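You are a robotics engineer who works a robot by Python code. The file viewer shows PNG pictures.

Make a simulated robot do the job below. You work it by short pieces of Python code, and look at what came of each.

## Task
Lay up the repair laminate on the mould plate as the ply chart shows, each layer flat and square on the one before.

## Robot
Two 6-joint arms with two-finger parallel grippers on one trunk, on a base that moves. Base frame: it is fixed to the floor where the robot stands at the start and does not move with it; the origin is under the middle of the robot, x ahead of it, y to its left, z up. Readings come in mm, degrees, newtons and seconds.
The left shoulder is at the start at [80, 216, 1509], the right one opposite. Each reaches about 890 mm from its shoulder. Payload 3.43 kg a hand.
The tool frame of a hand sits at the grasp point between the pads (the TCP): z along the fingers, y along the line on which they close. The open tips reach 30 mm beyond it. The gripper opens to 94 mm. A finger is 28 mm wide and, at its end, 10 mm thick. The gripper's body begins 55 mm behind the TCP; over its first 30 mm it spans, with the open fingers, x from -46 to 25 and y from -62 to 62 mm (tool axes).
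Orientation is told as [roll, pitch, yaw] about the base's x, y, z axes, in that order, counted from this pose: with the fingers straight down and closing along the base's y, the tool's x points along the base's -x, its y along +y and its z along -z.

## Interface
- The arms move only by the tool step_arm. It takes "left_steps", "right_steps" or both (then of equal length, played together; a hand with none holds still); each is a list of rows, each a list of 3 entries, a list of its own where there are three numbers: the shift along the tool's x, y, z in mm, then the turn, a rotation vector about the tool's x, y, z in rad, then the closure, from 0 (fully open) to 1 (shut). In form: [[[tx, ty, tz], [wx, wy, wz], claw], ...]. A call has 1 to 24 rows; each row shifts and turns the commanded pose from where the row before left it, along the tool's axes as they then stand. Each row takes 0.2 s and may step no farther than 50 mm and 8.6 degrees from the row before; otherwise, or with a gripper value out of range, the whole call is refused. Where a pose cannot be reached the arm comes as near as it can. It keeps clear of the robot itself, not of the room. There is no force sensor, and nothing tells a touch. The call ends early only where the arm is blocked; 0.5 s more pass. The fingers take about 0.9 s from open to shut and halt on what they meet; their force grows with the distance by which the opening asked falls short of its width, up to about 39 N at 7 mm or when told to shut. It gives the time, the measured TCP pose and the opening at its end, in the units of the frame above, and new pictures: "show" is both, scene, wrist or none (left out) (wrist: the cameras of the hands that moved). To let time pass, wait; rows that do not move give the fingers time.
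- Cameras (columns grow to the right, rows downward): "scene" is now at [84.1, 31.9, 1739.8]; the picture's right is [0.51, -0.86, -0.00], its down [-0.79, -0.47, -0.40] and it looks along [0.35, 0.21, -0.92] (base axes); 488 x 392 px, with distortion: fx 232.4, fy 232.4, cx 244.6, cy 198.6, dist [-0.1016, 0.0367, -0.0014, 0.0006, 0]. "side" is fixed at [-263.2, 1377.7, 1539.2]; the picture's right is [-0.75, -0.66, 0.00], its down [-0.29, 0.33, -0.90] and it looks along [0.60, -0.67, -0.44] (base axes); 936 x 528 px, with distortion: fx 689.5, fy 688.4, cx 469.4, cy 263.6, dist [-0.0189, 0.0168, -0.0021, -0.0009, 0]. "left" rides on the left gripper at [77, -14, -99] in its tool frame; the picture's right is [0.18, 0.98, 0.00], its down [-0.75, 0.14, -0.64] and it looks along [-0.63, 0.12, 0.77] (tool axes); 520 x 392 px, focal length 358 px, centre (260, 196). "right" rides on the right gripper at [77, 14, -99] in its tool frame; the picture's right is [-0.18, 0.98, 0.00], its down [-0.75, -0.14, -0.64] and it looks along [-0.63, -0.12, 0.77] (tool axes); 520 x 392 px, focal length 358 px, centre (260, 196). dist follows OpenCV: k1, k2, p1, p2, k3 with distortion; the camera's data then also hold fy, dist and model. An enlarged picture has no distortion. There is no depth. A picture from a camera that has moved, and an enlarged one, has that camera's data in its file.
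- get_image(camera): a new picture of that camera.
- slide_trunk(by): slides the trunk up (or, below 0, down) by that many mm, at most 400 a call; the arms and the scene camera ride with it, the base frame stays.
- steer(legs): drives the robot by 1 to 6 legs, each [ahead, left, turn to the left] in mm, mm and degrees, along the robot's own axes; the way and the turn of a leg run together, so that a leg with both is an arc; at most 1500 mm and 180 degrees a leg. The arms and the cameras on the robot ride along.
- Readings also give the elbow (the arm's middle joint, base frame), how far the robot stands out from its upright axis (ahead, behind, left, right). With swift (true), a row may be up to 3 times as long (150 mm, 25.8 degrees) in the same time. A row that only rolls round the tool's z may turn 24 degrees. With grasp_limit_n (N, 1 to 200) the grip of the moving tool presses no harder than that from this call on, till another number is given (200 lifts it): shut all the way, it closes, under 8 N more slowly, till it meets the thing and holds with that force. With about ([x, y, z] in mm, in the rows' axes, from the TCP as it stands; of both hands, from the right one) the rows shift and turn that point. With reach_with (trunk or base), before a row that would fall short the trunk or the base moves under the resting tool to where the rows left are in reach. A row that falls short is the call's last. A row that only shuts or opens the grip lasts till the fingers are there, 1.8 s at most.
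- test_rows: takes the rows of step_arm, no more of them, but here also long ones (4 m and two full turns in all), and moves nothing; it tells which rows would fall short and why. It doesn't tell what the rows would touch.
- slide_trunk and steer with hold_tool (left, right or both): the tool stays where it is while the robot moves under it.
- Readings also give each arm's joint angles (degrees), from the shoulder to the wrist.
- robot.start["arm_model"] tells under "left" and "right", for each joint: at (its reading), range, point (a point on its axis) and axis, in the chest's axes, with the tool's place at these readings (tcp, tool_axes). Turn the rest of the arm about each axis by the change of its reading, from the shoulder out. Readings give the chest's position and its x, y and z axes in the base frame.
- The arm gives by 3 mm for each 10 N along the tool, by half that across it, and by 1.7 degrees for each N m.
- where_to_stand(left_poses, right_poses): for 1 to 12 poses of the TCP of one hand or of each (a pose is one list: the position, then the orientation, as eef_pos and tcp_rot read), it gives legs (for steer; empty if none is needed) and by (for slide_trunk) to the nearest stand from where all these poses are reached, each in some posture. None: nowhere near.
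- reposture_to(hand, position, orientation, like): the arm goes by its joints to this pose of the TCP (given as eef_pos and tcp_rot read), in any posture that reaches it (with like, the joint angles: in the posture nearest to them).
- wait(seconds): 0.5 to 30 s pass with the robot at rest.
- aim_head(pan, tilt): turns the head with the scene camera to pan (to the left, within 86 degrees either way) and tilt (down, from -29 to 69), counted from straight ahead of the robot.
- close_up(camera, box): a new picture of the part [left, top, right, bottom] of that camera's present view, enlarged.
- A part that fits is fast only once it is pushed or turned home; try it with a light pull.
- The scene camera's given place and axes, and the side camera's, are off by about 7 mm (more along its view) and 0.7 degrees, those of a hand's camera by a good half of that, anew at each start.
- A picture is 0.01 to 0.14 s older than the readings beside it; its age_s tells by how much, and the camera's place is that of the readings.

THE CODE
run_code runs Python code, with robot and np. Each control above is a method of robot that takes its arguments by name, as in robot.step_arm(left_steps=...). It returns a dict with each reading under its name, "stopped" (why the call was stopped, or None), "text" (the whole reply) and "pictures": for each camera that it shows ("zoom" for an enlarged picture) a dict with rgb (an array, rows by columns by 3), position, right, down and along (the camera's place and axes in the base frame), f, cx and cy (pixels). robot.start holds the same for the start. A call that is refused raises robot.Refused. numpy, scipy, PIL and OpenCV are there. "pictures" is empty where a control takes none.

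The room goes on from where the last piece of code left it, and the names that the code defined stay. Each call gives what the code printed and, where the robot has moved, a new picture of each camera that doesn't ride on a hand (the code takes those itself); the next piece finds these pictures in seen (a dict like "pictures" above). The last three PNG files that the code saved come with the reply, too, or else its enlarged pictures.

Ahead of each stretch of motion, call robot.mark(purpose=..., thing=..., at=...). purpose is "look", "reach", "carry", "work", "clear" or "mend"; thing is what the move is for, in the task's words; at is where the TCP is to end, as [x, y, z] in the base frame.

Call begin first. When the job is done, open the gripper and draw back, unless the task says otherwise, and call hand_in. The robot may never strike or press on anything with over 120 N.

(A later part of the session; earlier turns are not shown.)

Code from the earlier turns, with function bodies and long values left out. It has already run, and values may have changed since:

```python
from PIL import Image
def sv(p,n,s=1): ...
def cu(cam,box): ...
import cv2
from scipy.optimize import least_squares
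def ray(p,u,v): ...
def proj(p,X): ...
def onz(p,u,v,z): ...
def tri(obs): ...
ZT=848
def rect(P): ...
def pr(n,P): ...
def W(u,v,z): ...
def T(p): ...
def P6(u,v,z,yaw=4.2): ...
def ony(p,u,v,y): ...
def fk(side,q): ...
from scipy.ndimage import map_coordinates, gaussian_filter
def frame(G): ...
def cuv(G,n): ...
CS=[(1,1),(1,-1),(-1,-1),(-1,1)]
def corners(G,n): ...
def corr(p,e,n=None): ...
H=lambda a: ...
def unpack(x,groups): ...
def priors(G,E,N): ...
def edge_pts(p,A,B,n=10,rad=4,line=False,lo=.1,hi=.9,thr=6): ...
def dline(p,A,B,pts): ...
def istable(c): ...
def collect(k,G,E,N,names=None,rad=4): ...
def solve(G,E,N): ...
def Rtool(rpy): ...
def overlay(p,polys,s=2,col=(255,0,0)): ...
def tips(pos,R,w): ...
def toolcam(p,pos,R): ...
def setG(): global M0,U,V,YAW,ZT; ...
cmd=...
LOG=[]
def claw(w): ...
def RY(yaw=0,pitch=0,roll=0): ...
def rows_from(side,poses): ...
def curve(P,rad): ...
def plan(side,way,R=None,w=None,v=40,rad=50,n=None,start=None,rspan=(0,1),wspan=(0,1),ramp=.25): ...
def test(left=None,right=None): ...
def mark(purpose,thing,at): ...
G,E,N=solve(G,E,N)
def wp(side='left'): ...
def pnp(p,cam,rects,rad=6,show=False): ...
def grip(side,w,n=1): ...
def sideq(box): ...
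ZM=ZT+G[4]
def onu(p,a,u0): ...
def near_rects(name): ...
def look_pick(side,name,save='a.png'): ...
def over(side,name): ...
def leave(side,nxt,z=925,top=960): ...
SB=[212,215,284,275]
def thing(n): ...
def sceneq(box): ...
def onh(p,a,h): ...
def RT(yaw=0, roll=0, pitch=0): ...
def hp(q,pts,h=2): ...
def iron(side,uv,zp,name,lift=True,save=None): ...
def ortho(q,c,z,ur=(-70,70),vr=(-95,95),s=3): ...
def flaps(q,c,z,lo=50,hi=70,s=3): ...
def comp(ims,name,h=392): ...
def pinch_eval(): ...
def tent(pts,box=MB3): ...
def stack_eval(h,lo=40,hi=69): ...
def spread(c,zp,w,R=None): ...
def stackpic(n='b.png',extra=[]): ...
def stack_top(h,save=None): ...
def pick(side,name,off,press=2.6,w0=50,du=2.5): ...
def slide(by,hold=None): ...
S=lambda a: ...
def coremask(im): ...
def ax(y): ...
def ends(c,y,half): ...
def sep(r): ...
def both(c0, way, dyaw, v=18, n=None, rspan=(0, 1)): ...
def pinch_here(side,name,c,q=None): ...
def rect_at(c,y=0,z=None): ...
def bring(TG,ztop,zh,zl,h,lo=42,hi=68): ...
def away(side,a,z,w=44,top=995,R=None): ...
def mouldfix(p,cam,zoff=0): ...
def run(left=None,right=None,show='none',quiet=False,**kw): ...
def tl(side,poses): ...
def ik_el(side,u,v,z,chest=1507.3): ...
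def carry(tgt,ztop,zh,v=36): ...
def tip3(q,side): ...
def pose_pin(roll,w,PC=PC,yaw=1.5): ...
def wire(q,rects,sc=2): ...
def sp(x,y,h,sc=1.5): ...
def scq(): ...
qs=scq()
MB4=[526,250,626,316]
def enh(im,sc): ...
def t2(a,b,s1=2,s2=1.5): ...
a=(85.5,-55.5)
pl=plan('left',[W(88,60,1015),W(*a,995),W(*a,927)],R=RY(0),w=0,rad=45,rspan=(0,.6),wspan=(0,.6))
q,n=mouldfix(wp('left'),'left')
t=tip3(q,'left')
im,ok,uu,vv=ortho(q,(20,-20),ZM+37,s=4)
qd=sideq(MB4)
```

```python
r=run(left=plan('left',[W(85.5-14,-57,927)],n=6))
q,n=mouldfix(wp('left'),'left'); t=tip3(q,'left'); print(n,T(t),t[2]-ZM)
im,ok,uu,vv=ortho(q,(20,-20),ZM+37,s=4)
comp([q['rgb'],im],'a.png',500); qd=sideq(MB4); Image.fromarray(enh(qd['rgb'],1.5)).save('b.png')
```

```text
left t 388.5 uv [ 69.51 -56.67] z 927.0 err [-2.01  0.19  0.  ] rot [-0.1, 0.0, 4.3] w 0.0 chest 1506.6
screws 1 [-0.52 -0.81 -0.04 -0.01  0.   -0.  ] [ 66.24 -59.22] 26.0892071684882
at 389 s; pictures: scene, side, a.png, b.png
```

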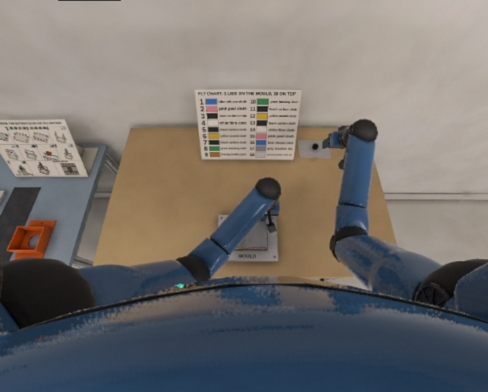

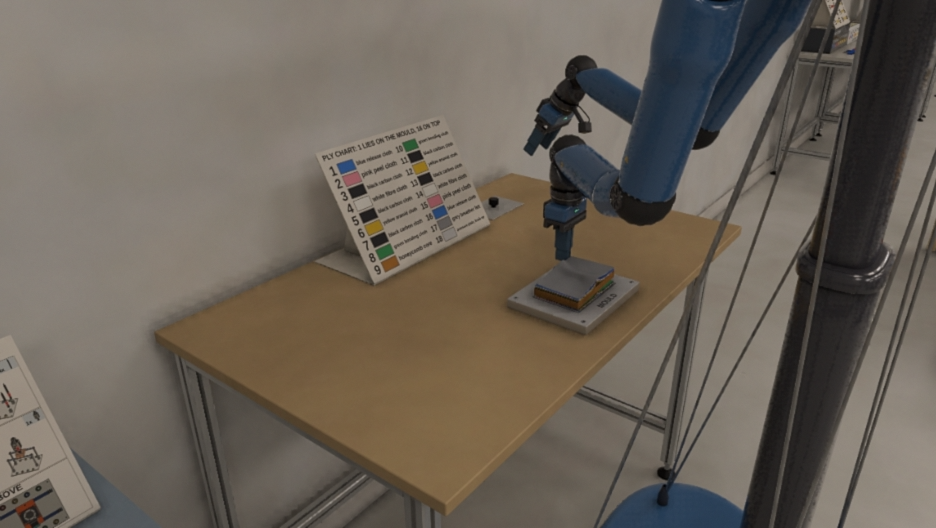

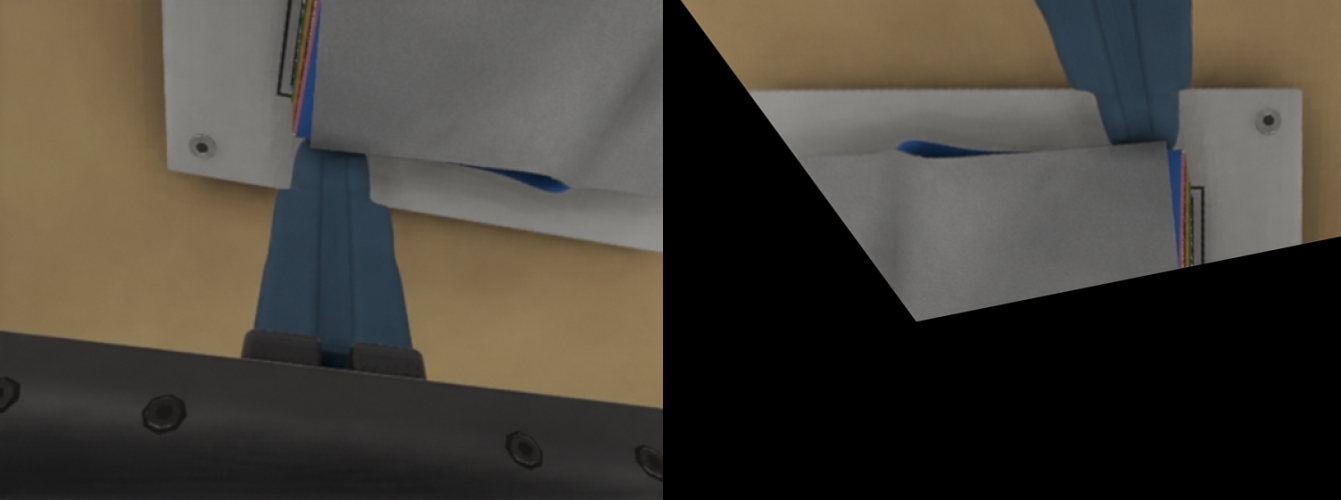

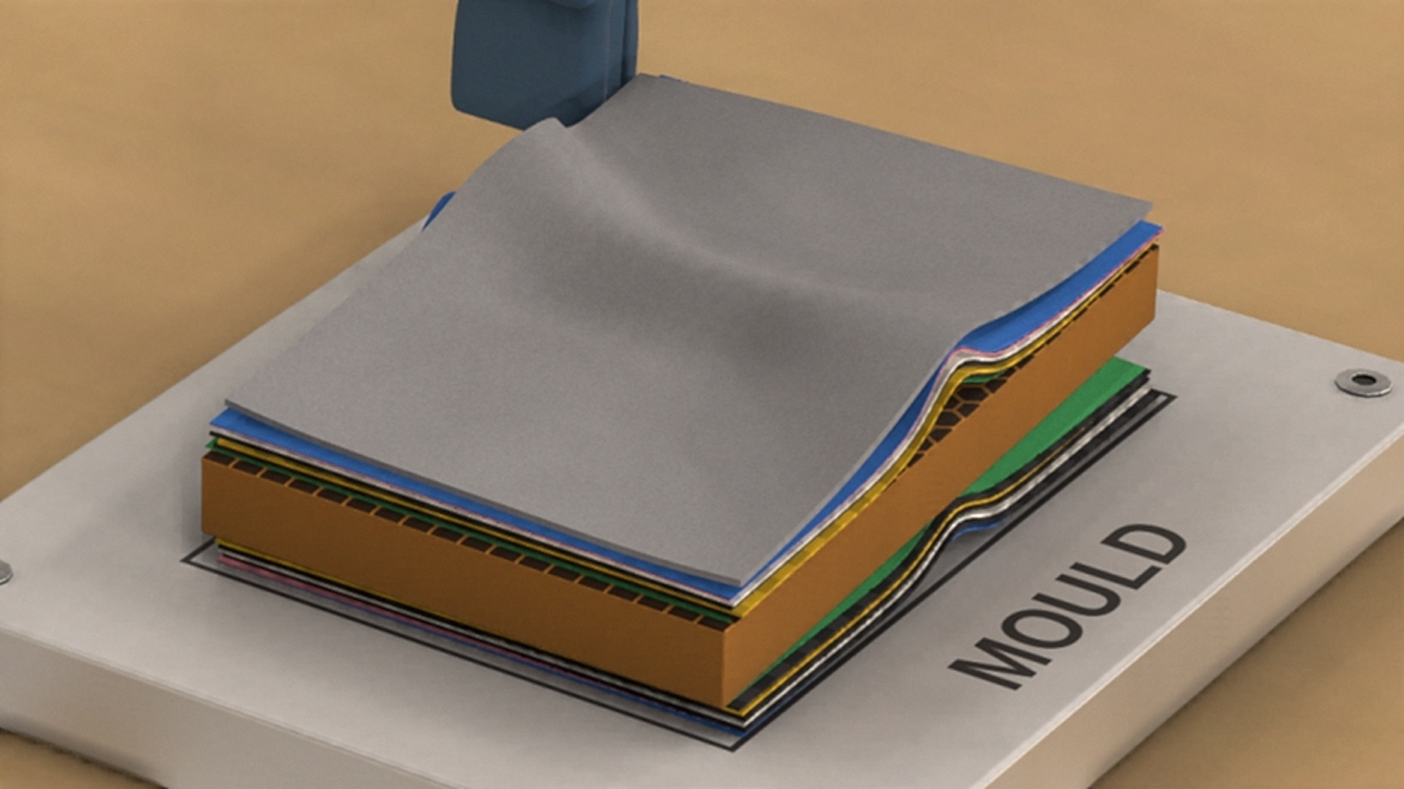

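```python
pl=plan('left',[W(83,-57,929)],n=2,ramp=.01)
pl+=plan('left',[W(88,-55,998),W(88,100,1020),W(90,300,1055)],R=RT(0,0,-18),w=60,start=pl[-1],rad=45,ramp=.15,wspan=(.25,.8),rspan=(.3,1))
print(tl('left',pl))
mark('clear','grey breather felt',W(90,300,1055))
r=run(left=pl)
qs=scq(); qd=sideq(MB4)
Image.fromarray(enh(qs['rgb'],2)).save('a.png')
pr=wp('right'); zr=cu('right',[160,0,380,110]); Image.fromarray(cv2.resize(zr['rgb'],None,fx=2,fy=2,interpolation=cv2.INTER_CUBIC)).save('b.png')
zs=sideq([465,185,535,230]); Image.fromarray(enh(zs['rgb'],1)).save('c.png'); print(zr['rgb'].shape,zs['rgb'].shape)
```

```text
ok
left t 392.0 uv [ 87.65 300.55] z 1055.1 err [-2.38  0.38  0.1 ] rot [-0.3, -18.0, 4.1] w 60.0 chest 1506.6
[[1.3 0.7]
 [0.4 0.7]
 [0.3 0.5]
 [1.3 0.4]]
(392, 520, 3) (526, 936, 3)
at 392 s; pictures: scene, side, a.png, b.png, c.png
```

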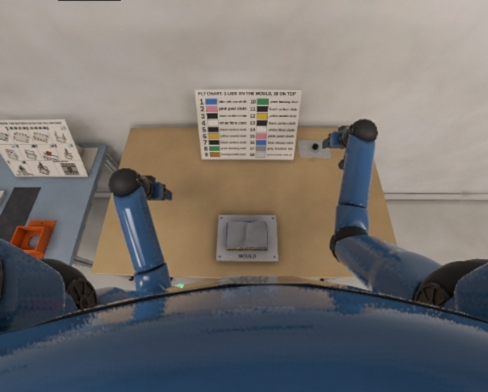

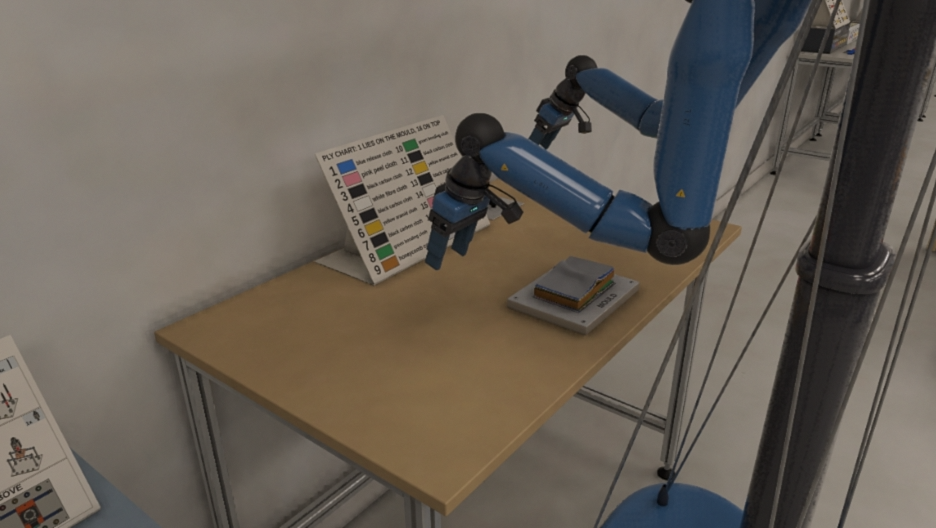

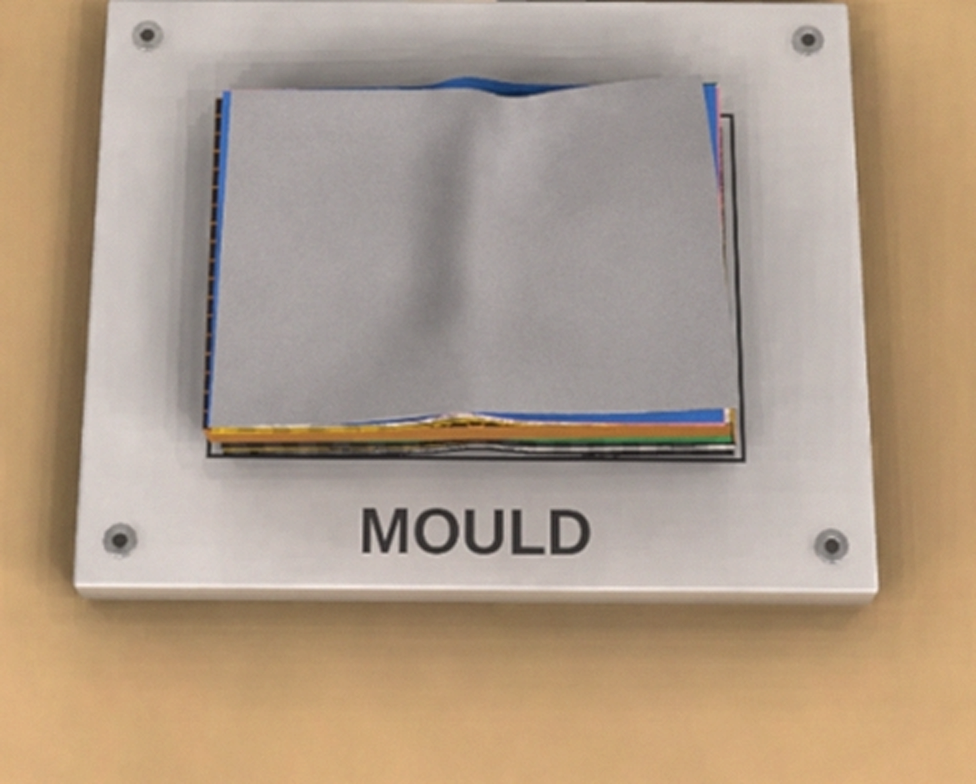

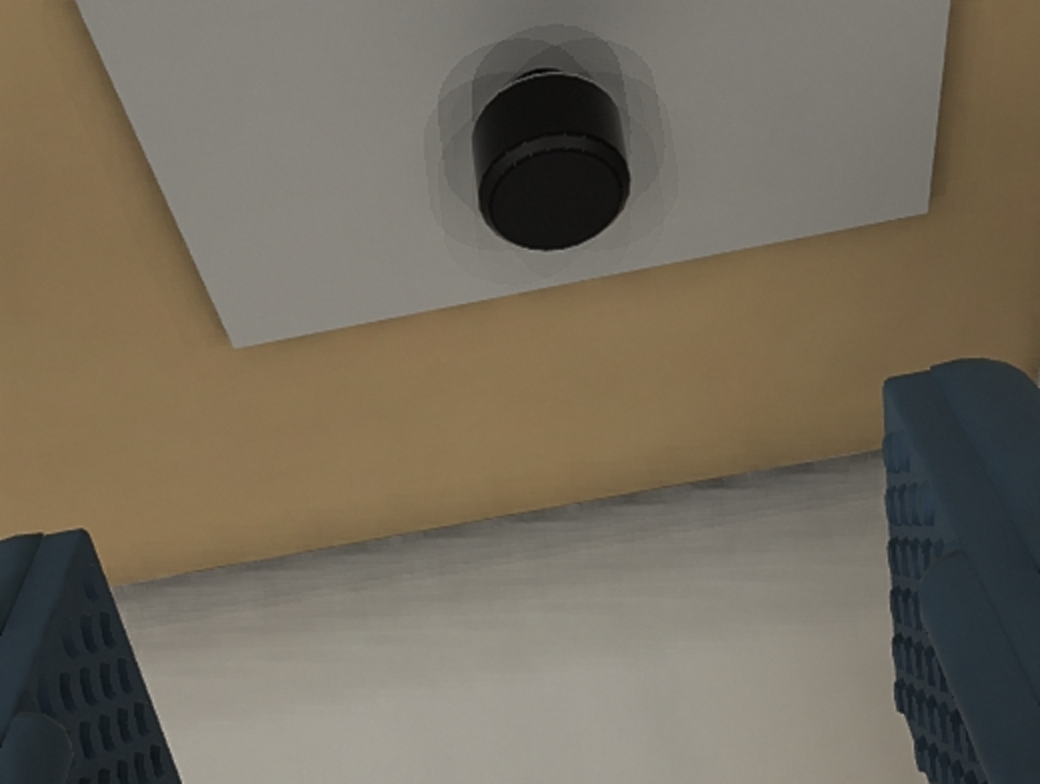

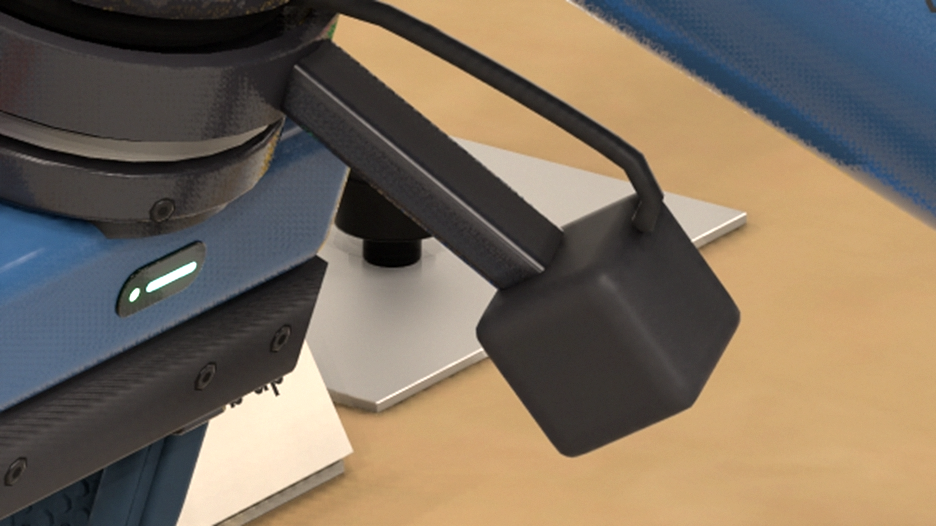

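```python
qz=corr(zr,E['right'])
def rp(x,y,h,sc=2): return T(onz(qz,(x+.5)/sc-.5,(y+.5)/sc-.5,ZT+h)).round(1)
for h in (3,4,5):
    A=rp(234,348,h);B=rp(929,212,h);A2=rp(77,0,h);B2=rp(949,0,h)
    print(h,A,B,A2,B2,np.linalg.norm(A-B),np.degrees(np.arctan2(-(B-A)[0],(B-A)[1])))
for h in (30,33,36,39): print('knob top',h,rp(552,199,h),'dia',np.linalg.norm(rp(479,196,h-2)-rp(630,184,h-2)))
print('stem foot near',rp(541,67,4))
for h in (12,14,16,18): print('head bottom near',h,rp(541,72,h))
def s2(x,y,h): return T(onz(zs,x,y,ZT+h)).round(1)
print('side: NL bottom',s2(378,412,0),'NR bottom',s2(746,222,0),[ (h,s2(378,402,h)) for h in (3,4,5)],'stem',s2(392,256,4))
print(LOG[-1][0]['text'])
```

```text
3 [ 475.8 -390.6] [ 475.7 -242.3] [ 386.4 -390. ] [ 423.8 -242.9] 148.30003371543785 0.03863504438915205
4 [ 474.7 -390.3] [ 474.5 -242.6] [ 385.6 -389.7] [ 422.8 -243.2] 147.70013540955202 0.07758394650560414
5 [ 473.5 -390. ] [ 473.4 -242.9] [ 384.8 -389.3] [ 421.9 -243.4] 147.10003399047872 0.03895021800601747
knob top 30 [ 423.  -316.9] dia 26.846601274649277
knob top 33 [ 419.9 -316.8] dia 26.550517885721167
knob top 36 [ 416.7 -316.7] dia 26.139625092950368
knob top 39 [ 413.5 -316.7] dia 25.827504718807045
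stem foot near [ 418.7 -315.5]
head bottom near 12 [ 412.3 -315.5]
head bottom near 14 [ 410.5 -315.5]
head bottom near 16 [ 408.6 -315.5]
head bottom near 18 [ 406.7 -315.4]
side: NL bottom [ 384.1 -243. ] NR bottom [ 384.4 -392.3] [(3, array([ 383.3, -241.8])), (4, array([ 381.9, -239.8])), (5, array([ 380.4, -237.8]))] stem [ 432.3 -315. ]
time_s: 392.0
left_eef_pos: [467.6, 611.7, 1055.1]
left_tcp_rot: [-0.3, -18.0, 4.1]
left_gripper_width: 60.0
left_joint angles: [17.1, -5.7, 0.0, 122.4, 5.5, -99.3, -15.5]
left_elbow: [124.4, 498.0, 1142.6]
right_eef_pos: [723.0, 6.4, 1061.7]
right_tcp_rot: [-0.2, -29.8, 4.0]
right_gripper_width: 59.7
right_joint angles: [12.6, 19.6, 0.0, 88.5, 6.0, -78.9, -12.0]
right_elbow: [313.8, 46.6, 1178.0]
left joints allow a turn about the tool's z of: [150.0, -180.0]
trunk travel left (down, up): [-839.0, 1.0]
robot x, y, heading: [61.7, 275.6, 4.1]
stands out: [668.0, 406.0, 377.0, 375.0]
chest position: [61.0, 277.1, 1506.6]
chest axes: [[0.9971, 0.0755, -0.0002], [-0.0755, 0.9971, 0.0001], [0.0002, 0.0, 1.0]]
head pan, tilt: [0.1, 64.1]
at 392 s; pictures: none, as the robot has not moved
```

```python
Rg=RT(0,0,-30)
print(robot.test_rows(right_steps=rows_from('right',[[W(428,-315,886),Rg,claw(60)]]))['text'])
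for pz in ([list(map(float,W(428,-315,886)))+[0,-30,float(YAW)]],[list(map(float,W(428,-315,886)))+[0,-30,float(YAW)],list(map(float,W(-2,0,935)))+[0,-30,float(YAW)]]):
    try: print(robot.where_to_stand(right_poses=pz)['text'][:300])
    except Exception as e: print(e)
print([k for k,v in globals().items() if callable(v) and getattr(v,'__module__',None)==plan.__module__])
```

```text
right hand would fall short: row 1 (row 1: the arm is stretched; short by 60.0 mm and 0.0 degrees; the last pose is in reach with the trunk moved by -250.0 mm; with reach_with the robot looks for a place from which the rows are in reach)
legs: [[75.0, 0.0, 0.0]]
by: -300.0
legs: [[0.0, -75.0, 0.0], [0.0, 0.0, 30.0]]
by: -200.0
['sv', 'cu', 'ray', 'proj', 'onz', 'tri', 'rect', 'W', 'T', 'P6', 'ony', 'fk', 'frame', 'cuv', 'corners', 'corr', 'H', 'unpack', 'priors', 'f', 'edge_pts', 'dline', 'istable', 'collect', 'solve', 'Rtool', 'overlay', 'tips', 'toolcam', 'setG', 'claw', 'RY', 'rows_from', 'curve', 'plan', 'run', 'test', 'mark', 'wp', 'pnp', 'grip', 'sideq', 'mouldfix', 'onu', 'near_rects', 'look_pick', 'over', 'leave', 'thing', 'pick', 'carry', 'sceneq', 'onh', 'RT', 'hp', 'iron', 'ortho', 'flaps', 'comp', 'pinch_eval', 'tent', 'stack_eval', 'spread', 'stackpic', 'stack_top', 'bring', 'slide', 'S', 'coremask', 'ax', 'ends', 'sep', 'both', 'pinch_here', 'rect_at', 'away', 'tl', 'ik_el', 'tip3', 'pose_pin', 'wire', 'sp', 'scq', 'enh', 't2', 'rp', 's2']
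at 392 s; pictures: scene, side
```

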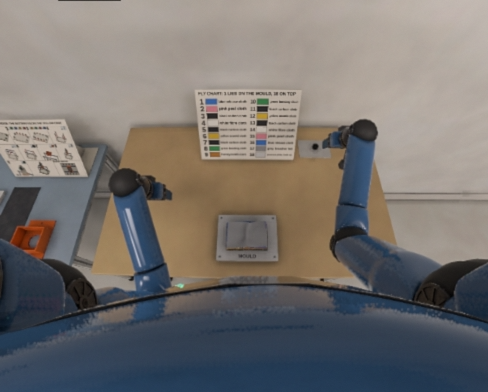

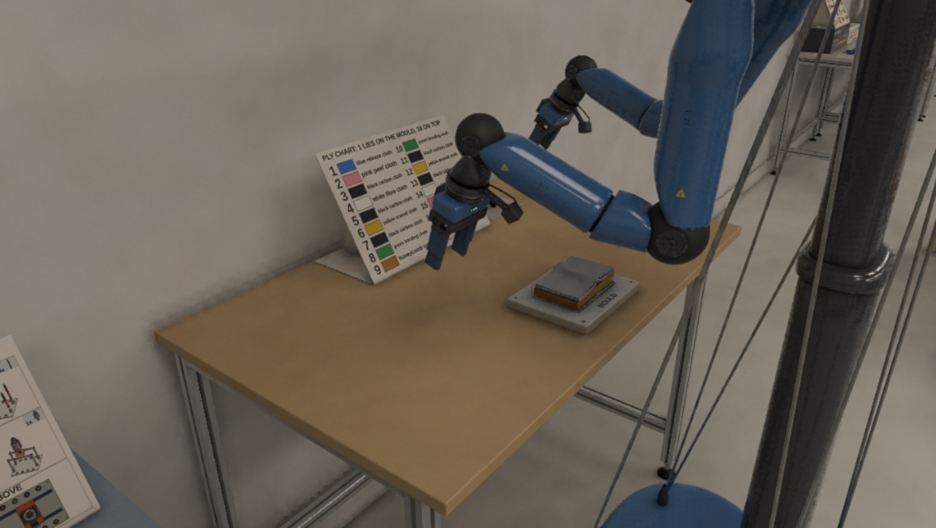

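```python
for tilt in (30,35):
    Rg=RT(0,0,-tilt)
    for dz in (100,115,130,145):
        a=tl('right',[[W(434,-315,885+dz),Rg,claw(60)]])
        b=tl('right',[[W(420,-315,915+dz),Rg,claw(60)],[W(300,-315,950+dz),Rg,claw(60)],[W(150,-150,985+dz),Rg,claw(60)],[W(0,0,985+dz),Rg,claw(60)],[W(0,0,930+dz),Rg,claw(60)]])
        print(tilt,dz,a,'|',b)
    print(tilt,0,tl('right',[[W(150,-150,1000),Rg,claw(60)],[W(0,0,1000),Rg,claw(60)],[W(0,0,930),Rg,claw(60)]]))
```

```text
30 100 ort: row 1 (row 1: the arm is stretched; short by 8.0 mm and 0.0 degrees; the last pose is in reach with t | ok
30 115 ok | ok
30 130 ok | ok
30 145 ok | ok
30 0 ok
35 100 ok | ok
35 115 ok | ok
35 130 ok | ok
35 145 ok | ok
35 0 ok
at 392 s; pictures: scene, side
```

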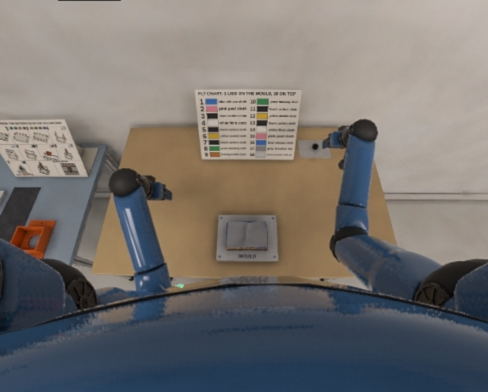

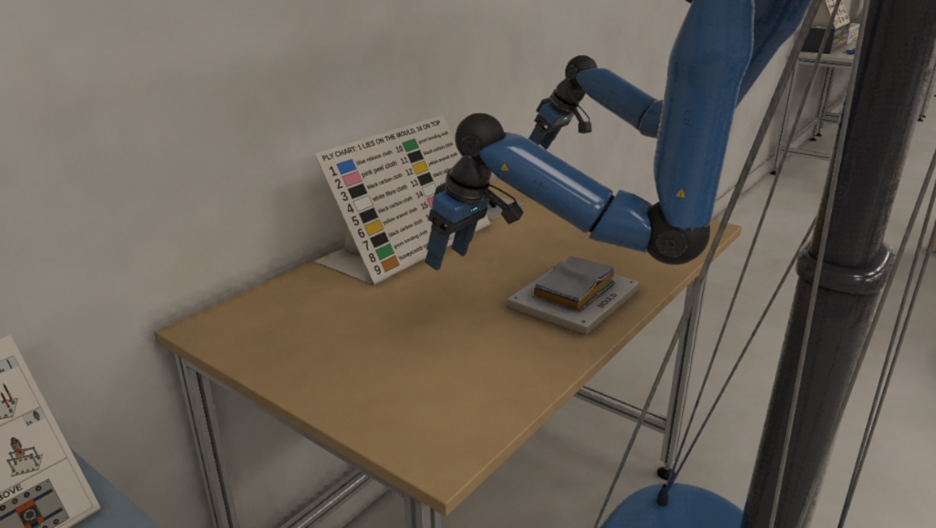

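```python
Rg=RT(0,0,-30)
mark('reach','pressure plate',W(427,-316,888))
slide(-125)
r=run(right=plan('right',[W(385,-316,930),W(406,-316,916)],R=Rg,w=60,v=30,rad=20))
pr=wp('right'); Image.fromarray(cv2.resize(pr['rgb'],None,fx=2,fy=2,interpolation=cv2.INTER_CUBIC)).save('b.png')
zs=sideq([460,175,540,230]); Image.fromarray(enh(zs['rgb'],1)).save('c.png')
```

```text
left err [-2.08  0.48  2.  ] [-0.1, -18.1, 4.2]
right err [-0.93 -0.52  2.8 ] [-0.2, -29.8, 4.0]
chest 1506.6 -> [60.5, 276.6, 1384.4] None
right t 395.6 uv [ 405.36 -316.81] z 917.8 err [-0.58 -0.85  1.8 ] rot [-0.1, -29.7, 4.2] w 59.7 chest 1384.4
at 396 s; pictures: scene, side, b.png, c.png
```

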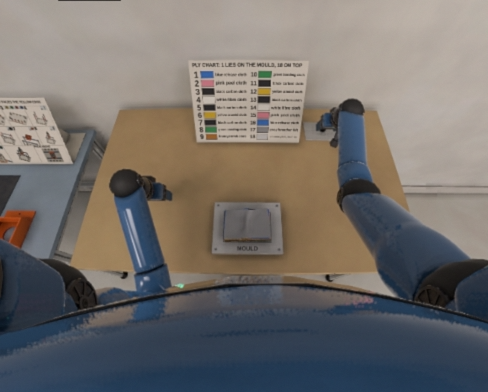

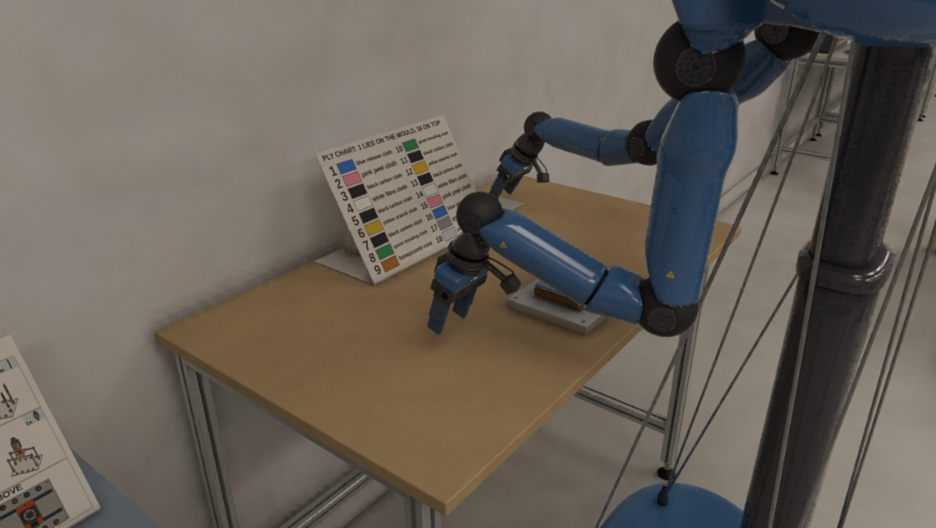

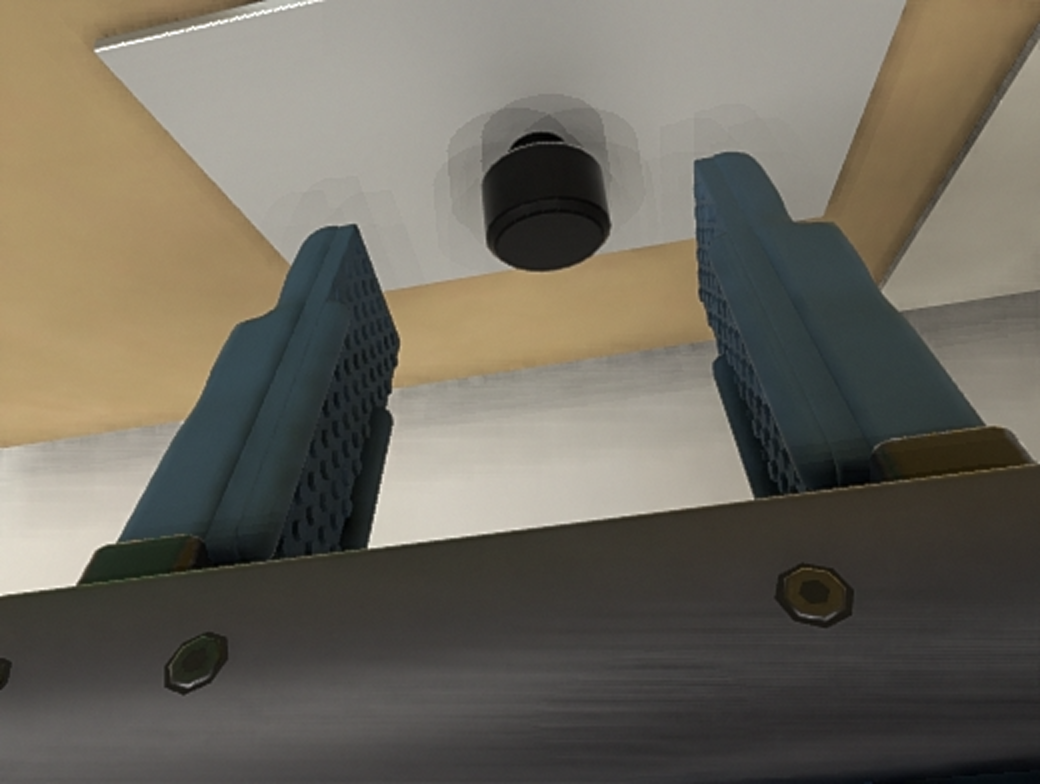

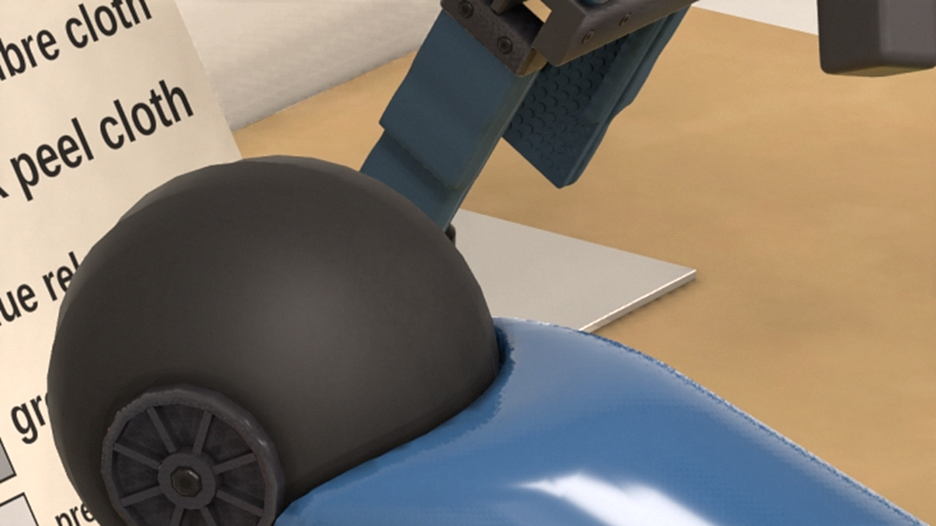

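```python
q0=corr(pr,E['right'])
obs=[('near',[(95,53),(200,29),(325,1)]),('right',[(95,53),(190,158),(288,266)]),('left',[(907,0),(865,108),(823,216)]),('far',[(390,291),(693,238),(620,251)])]
# refine edge points
def fitplate(q,x0,rad=4):
    x=np.array(x0,float)
    for rd in (rad,2):
        C=rect_at(x[:2],x[2],x[3]); ob=[]
        for i in range(4):
            e=[p_ for p_ in edge_pts(q,C[i],C[(i+1)%4],n=30,rad=rd,lo=.02,hi=.98) if istable(p_[1])!=istable(p_[2])]
            if len(e)>=2: ob.append((i,np.array([p_[0] for p_ in e])))
        def f_(x):
            C=rect_at(x[:2],x[2],x[3]); return np.concatenate([dline(q,C[i],C[(i+1)%4],P)*(0.05 if abs(T((C[i]+C[(i+1)%4])/2)[0]-x[0]+50)<5 else 1) for i,P in ob])/.4
        s=least_squares(f_,x,loss='cauchy'); x=s.x
    print([(i,len(P)) for i,P in ob],np.round(x,2),np.std(s.fun)); return x
xp=fitplate(q0,[431,-317,0,ZT+3],rad=6)
Image.fromarray(overlay(q0,[rect_at(xp[:2],xp[2],xp[3])])).save('a.png')
t=tip3(q0,'right'); print('tip centre',T(t),t[2],'cmd tip',T(cmd['right'][0]+Rg@np.array([0,0,24.])),(cmd['right'][0]+Rg@np.array([0,0,24.]))[2])
def rq(x,y,z,sc=2): return T(onz(q0,(x+.5)/sc-.5,(y+.5)/sc-.5,z)).round(1)
for h in(22,24,26,28,30): print(h,'top',rq(549,240,xp[3]+h),'dia',np.linalg.norm(rq(486,232,xp[3]+h-2)-rq(611,222,xp[3]+h-2)))
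for h in(8,10,12): print(h,'head bottom near',rq(541,143,xp[3]+h))
print('stem foot',rq(540,131,xp[3]))
```

```text
[(0, 14), (1, 23), (3, 21)] [ 430.04 -315.99   -0.07  856.59] 0.7355211089864313
tip centre [ 412.65 -317.96] 894.6767941148355 cmd tip [ 418. -316.] 895.2153903091735
22 top [ 432.8 -316.1] dia 28.30989226401263
24 top [ 429.7 -315.9] dia 27.684833393033095
26 top [ 426.5 -315.6] dia 27.076558126911227
28 top [ 423.3 -315.4] dia 26.468282906150165
30 top [ 420.2 -315.2] dia 25.860007733950894
8 head bottom near [ 417.  -314.2]
10 head bottom near [ 414.6 -314. ]
12 head bottom near [ 412.1 -313.9]
stem foot [ 422.7 -314.4]
at 396 s; pictures: a.png
```

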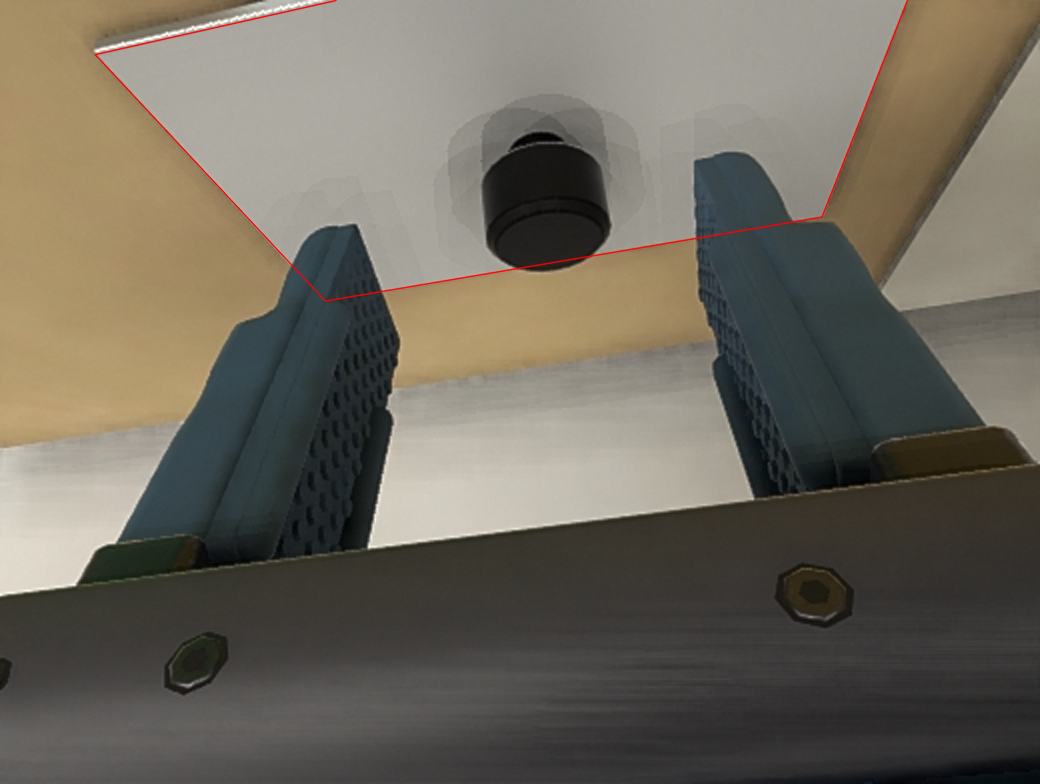

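```python
pg=W(406+20.9,-316+2.0,888.7)
mark('reach','pressure plate',pg)
r=run(right=plan('right',[pg],w=42,n=5))
q1=corr(wp('right'),E['right']); x1=fitplate(q1,xp,rad=6); t=tip3(q1,'right'); print('tip-plate',T(t)-x1[:2],t[2]-x1[3])
assert abs((T(t)-x1[:2])[1])<3
r=run(right=grip('right',0))
q2=corr(wp('right'),E['right']); x2=fitplate(q2,x1,rad=6); t=tip3(q2,'right'); print('tip-plate',T(t)-x2[:2],t[2]-x2[3])
Image.fromarray(overlay(q2,[rect_at(x2[:2],x2[2],x2[3])])).save('a.png')
```

```text
right t 397.5 uv [ 425.96 -313.36] z 890.5 err [-0.98  0.57  1.8 ] rot [-0.2, -29.4, 4.1] w 42.1 chest 1384.4
[(0, 6), (1, 26), (3, 22)] [ 430.32 -315.8    -0.17  855.45] 0.5801734640603425
tip-plate [ 5.64 -0.22] 11.188482975954344
right t 398.0 uv [ 427.53 -313.88] z 890.1 err [0.62 0.17 1.4 ] rot [-0.1, -29.9, 4.0] w 27.0 chest 1384.4
[(0, 8), (1, 27), (3, 22)] [ 430.86 -315.4    -0.23  855.7 ] 0.5934025933550771
tip-plate [5.14 0.17] 10.869845797927383
at 398 s; pictures: scene, side, a.png
```

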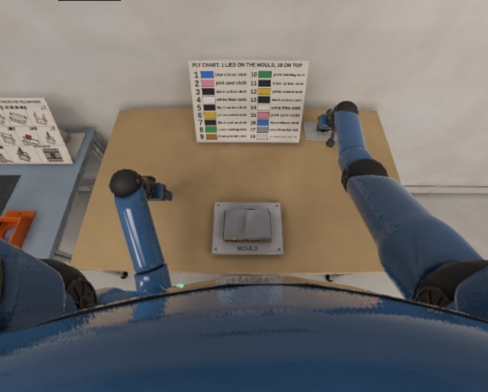

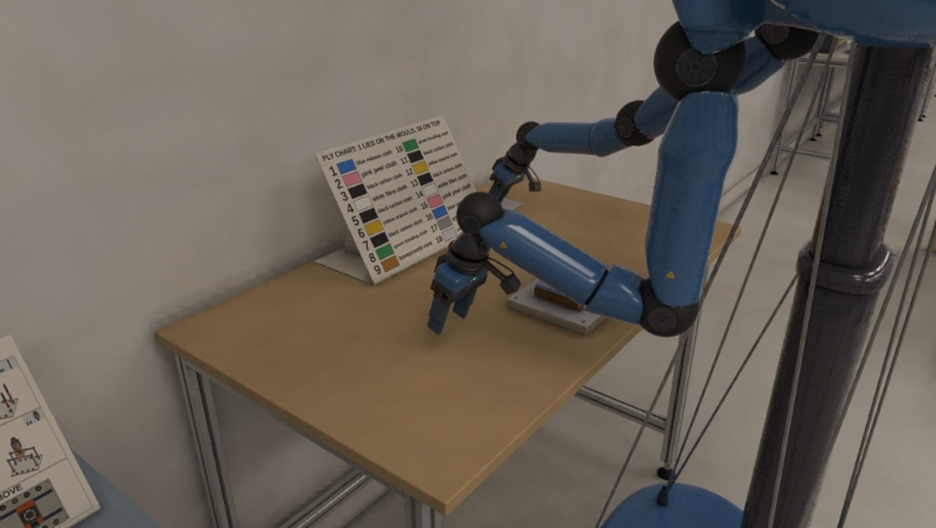

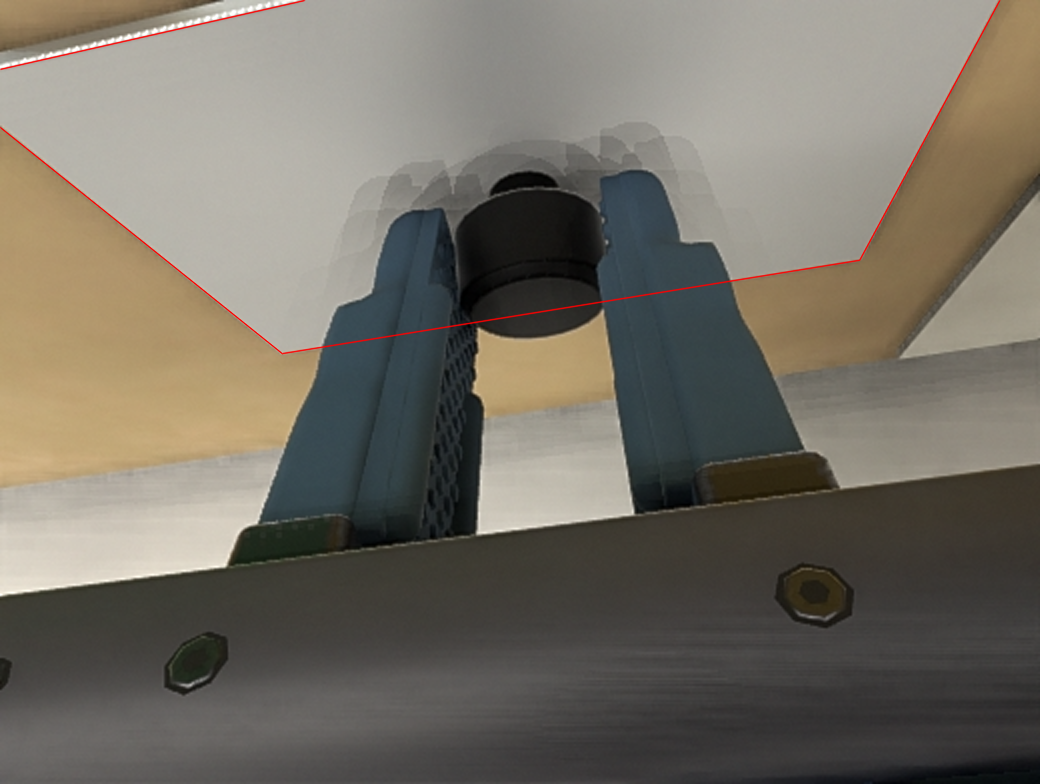

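```python
def camB(q): return np.array([q['right'],q['down'],q['along']])
PLc=(rect_at(x2[:2],x2[2],x2[3])-q2['position'])@camB(q2).T
mark('carry','pressure plate',W(-4,1.4,940))
slide(125)
q3=corr(wp('right'),E['right']); Image.fromarray(overlay(q3,[PLc@camB(q3)+q3['position']])).save('a.png')
assert 24<LOG[-1][0]['right_gripper_width']<30
r=run(right=plan('right',[W(280,-314,1010),W(-4,1.4,1003),W(-4,1.4,975)],v=36,rad=60))
q3,n=mouldfix(wp('right'),'right'); P=PLc@camB(q3)+q3['position']; print(n,T(P.mean(0)),P[:,2]-ZM)
Image.fromarray(overlay(q3,[P])).save('b.png')
qd=sideq([520,236,632,322]); Image.fromarray(enh(qd['rgb'],1.5)).save('c.png')
```

```text
left err [-1.28  0.78 -0.5 ] [0.0, -18.0, 4.1]
right err [-0.58 -0.53  0.3 ] [-0.1, -29.8, 4.0]
chest 1384.4 -> [60.9, 277.5, 1506.9] None
right t 404.9 uv [-5.57  1.12] z 975.3 err [-1.55 -0.39  0.3 ] rot [-0.1, -29.8, 4.0] w 27.0 chest 1506.9
screws 0 [0. 0. 0. 0. 0. 0.] [-1.21 -1.26] [64.1  64.04 64.07 64.13]
at 405 s; pictures: scene, side, a.png, b.png, c.png
```

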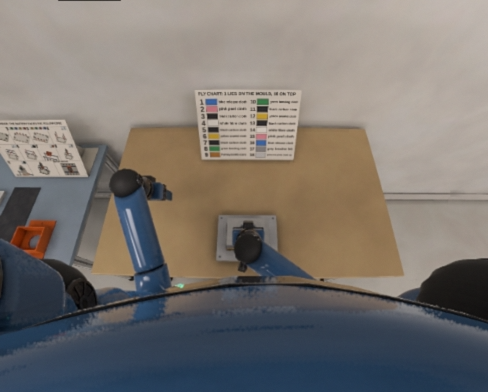

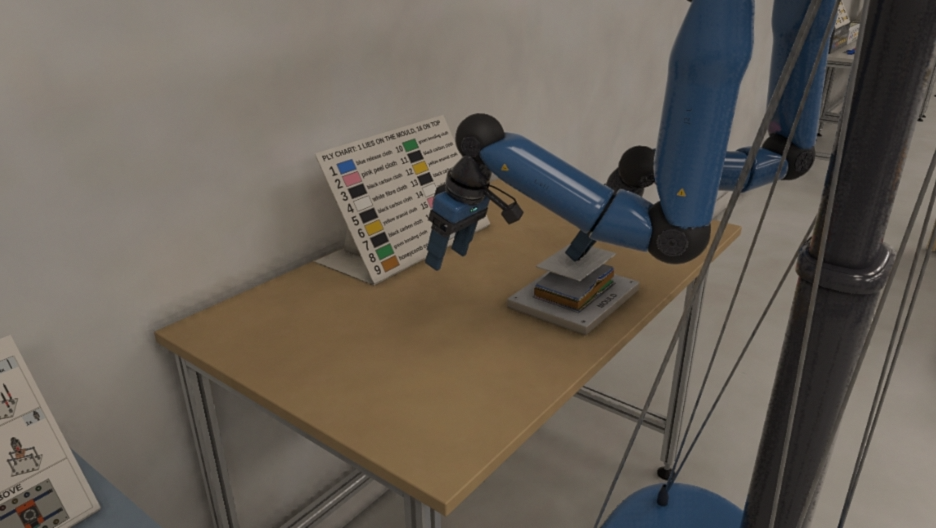

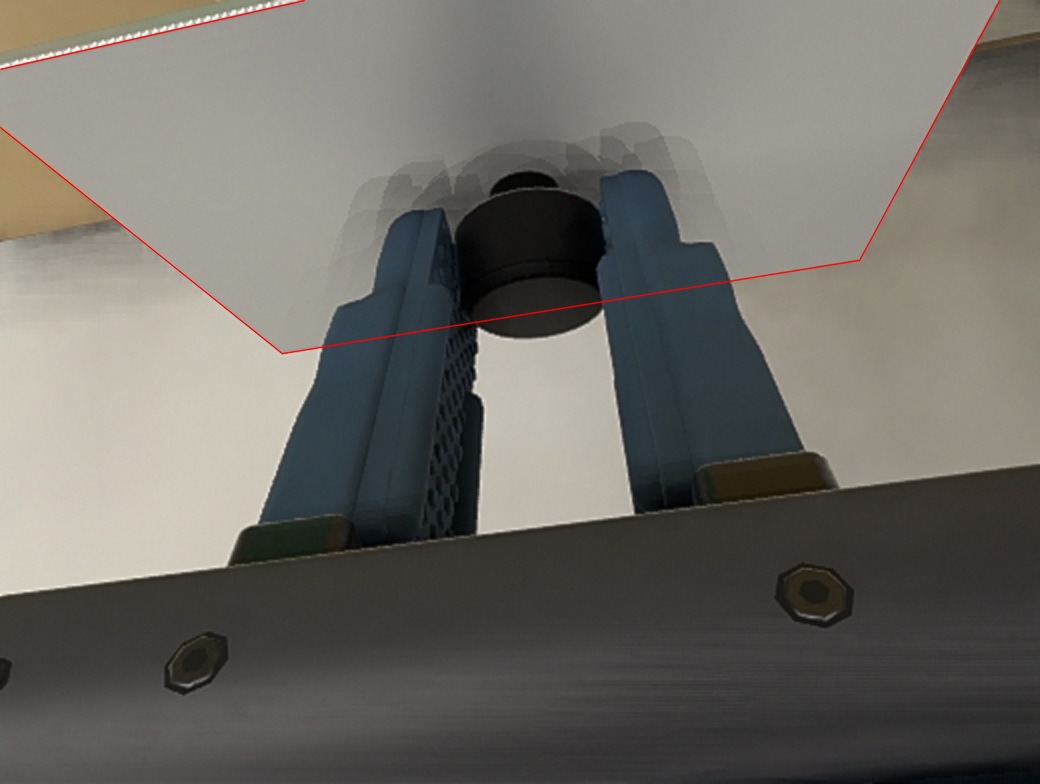

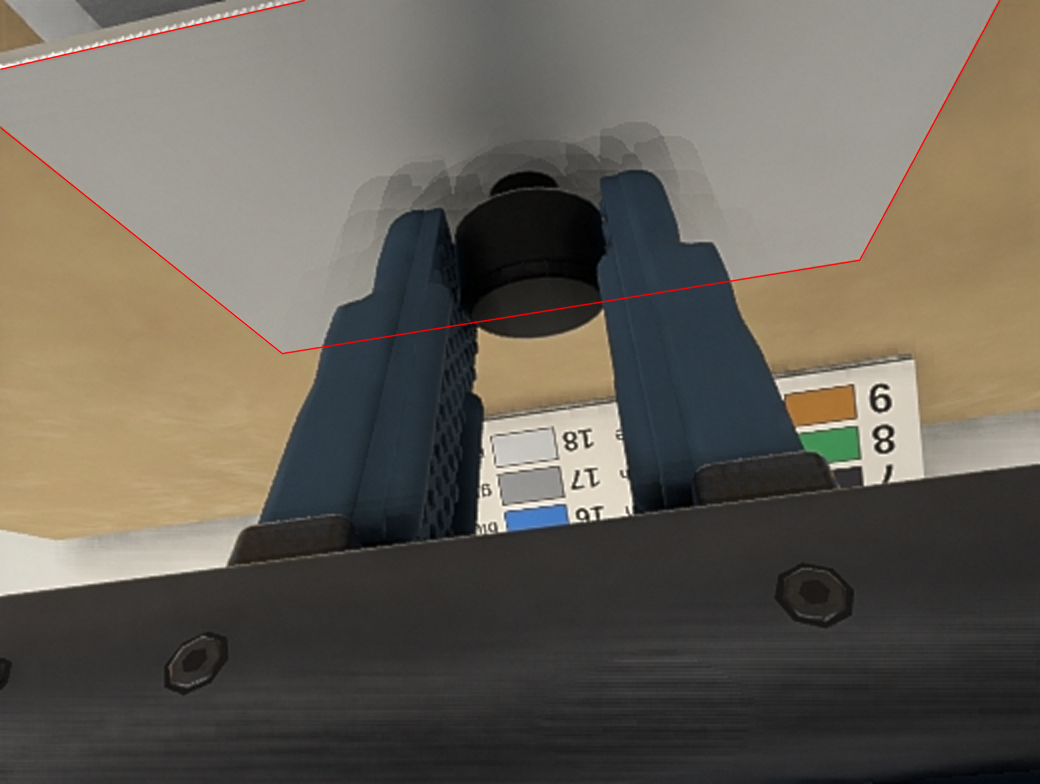

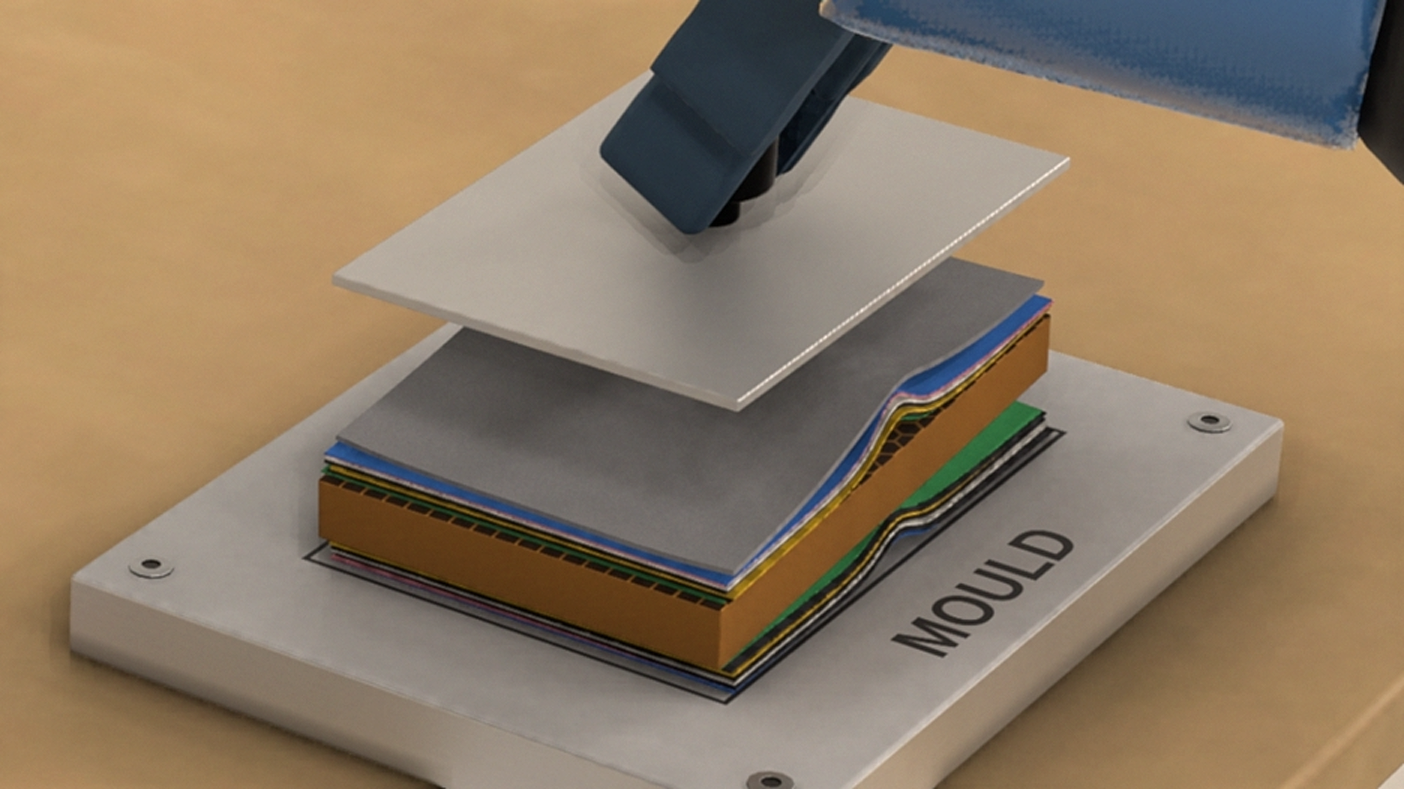

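```python
for h in (66,67.5,69):
    P=np.array([T(onz(qd,(x+.5)/1.5-.5,(y+.5)/1.5-.5,ZM+h)) for x,y in [(333,275),(738,401),(1070,157)]]); print(h,P.round(1).tolist(),(P[0]+P[2])/2)
z=cu('scene',[212,208,284,268]); qs=corr(z,E['scene'],N['sc1']); Image.fromarray(enh(qs['rgb'],2)).save('a.png')
print(proj(qs,np.array([W(a*77.3,b*102.4,ZM+.5) for a,b in CS]))*2+.5, proj(qs,rect_at(np.zeros(2),0,ZM+68))*2+.5)
```

```text
66 [[53.0, 70.0], [-46.3, 69.5], [-46.1, -81.3]] [ 3.46 -5.65]
67.5 [[51.4, 72.6], [-47.6, 72.2], [-47.4, -78.3]] [ 1.97 -2.83]
69 [[49.7, 75.3], [-49.0, 74.8], [-48.8, -75.3]] [ 0.47 -0.01]
[[143.8  126.31]
 [807.63 130.91]
 [831.19 638.67]
 [116.1  632.98]] [[212.96 133.4 ]
 [740.79 137.07]
 [753.41 485.87]
 [197.61 481.61]]
at 405 s; pictures: a.png
```

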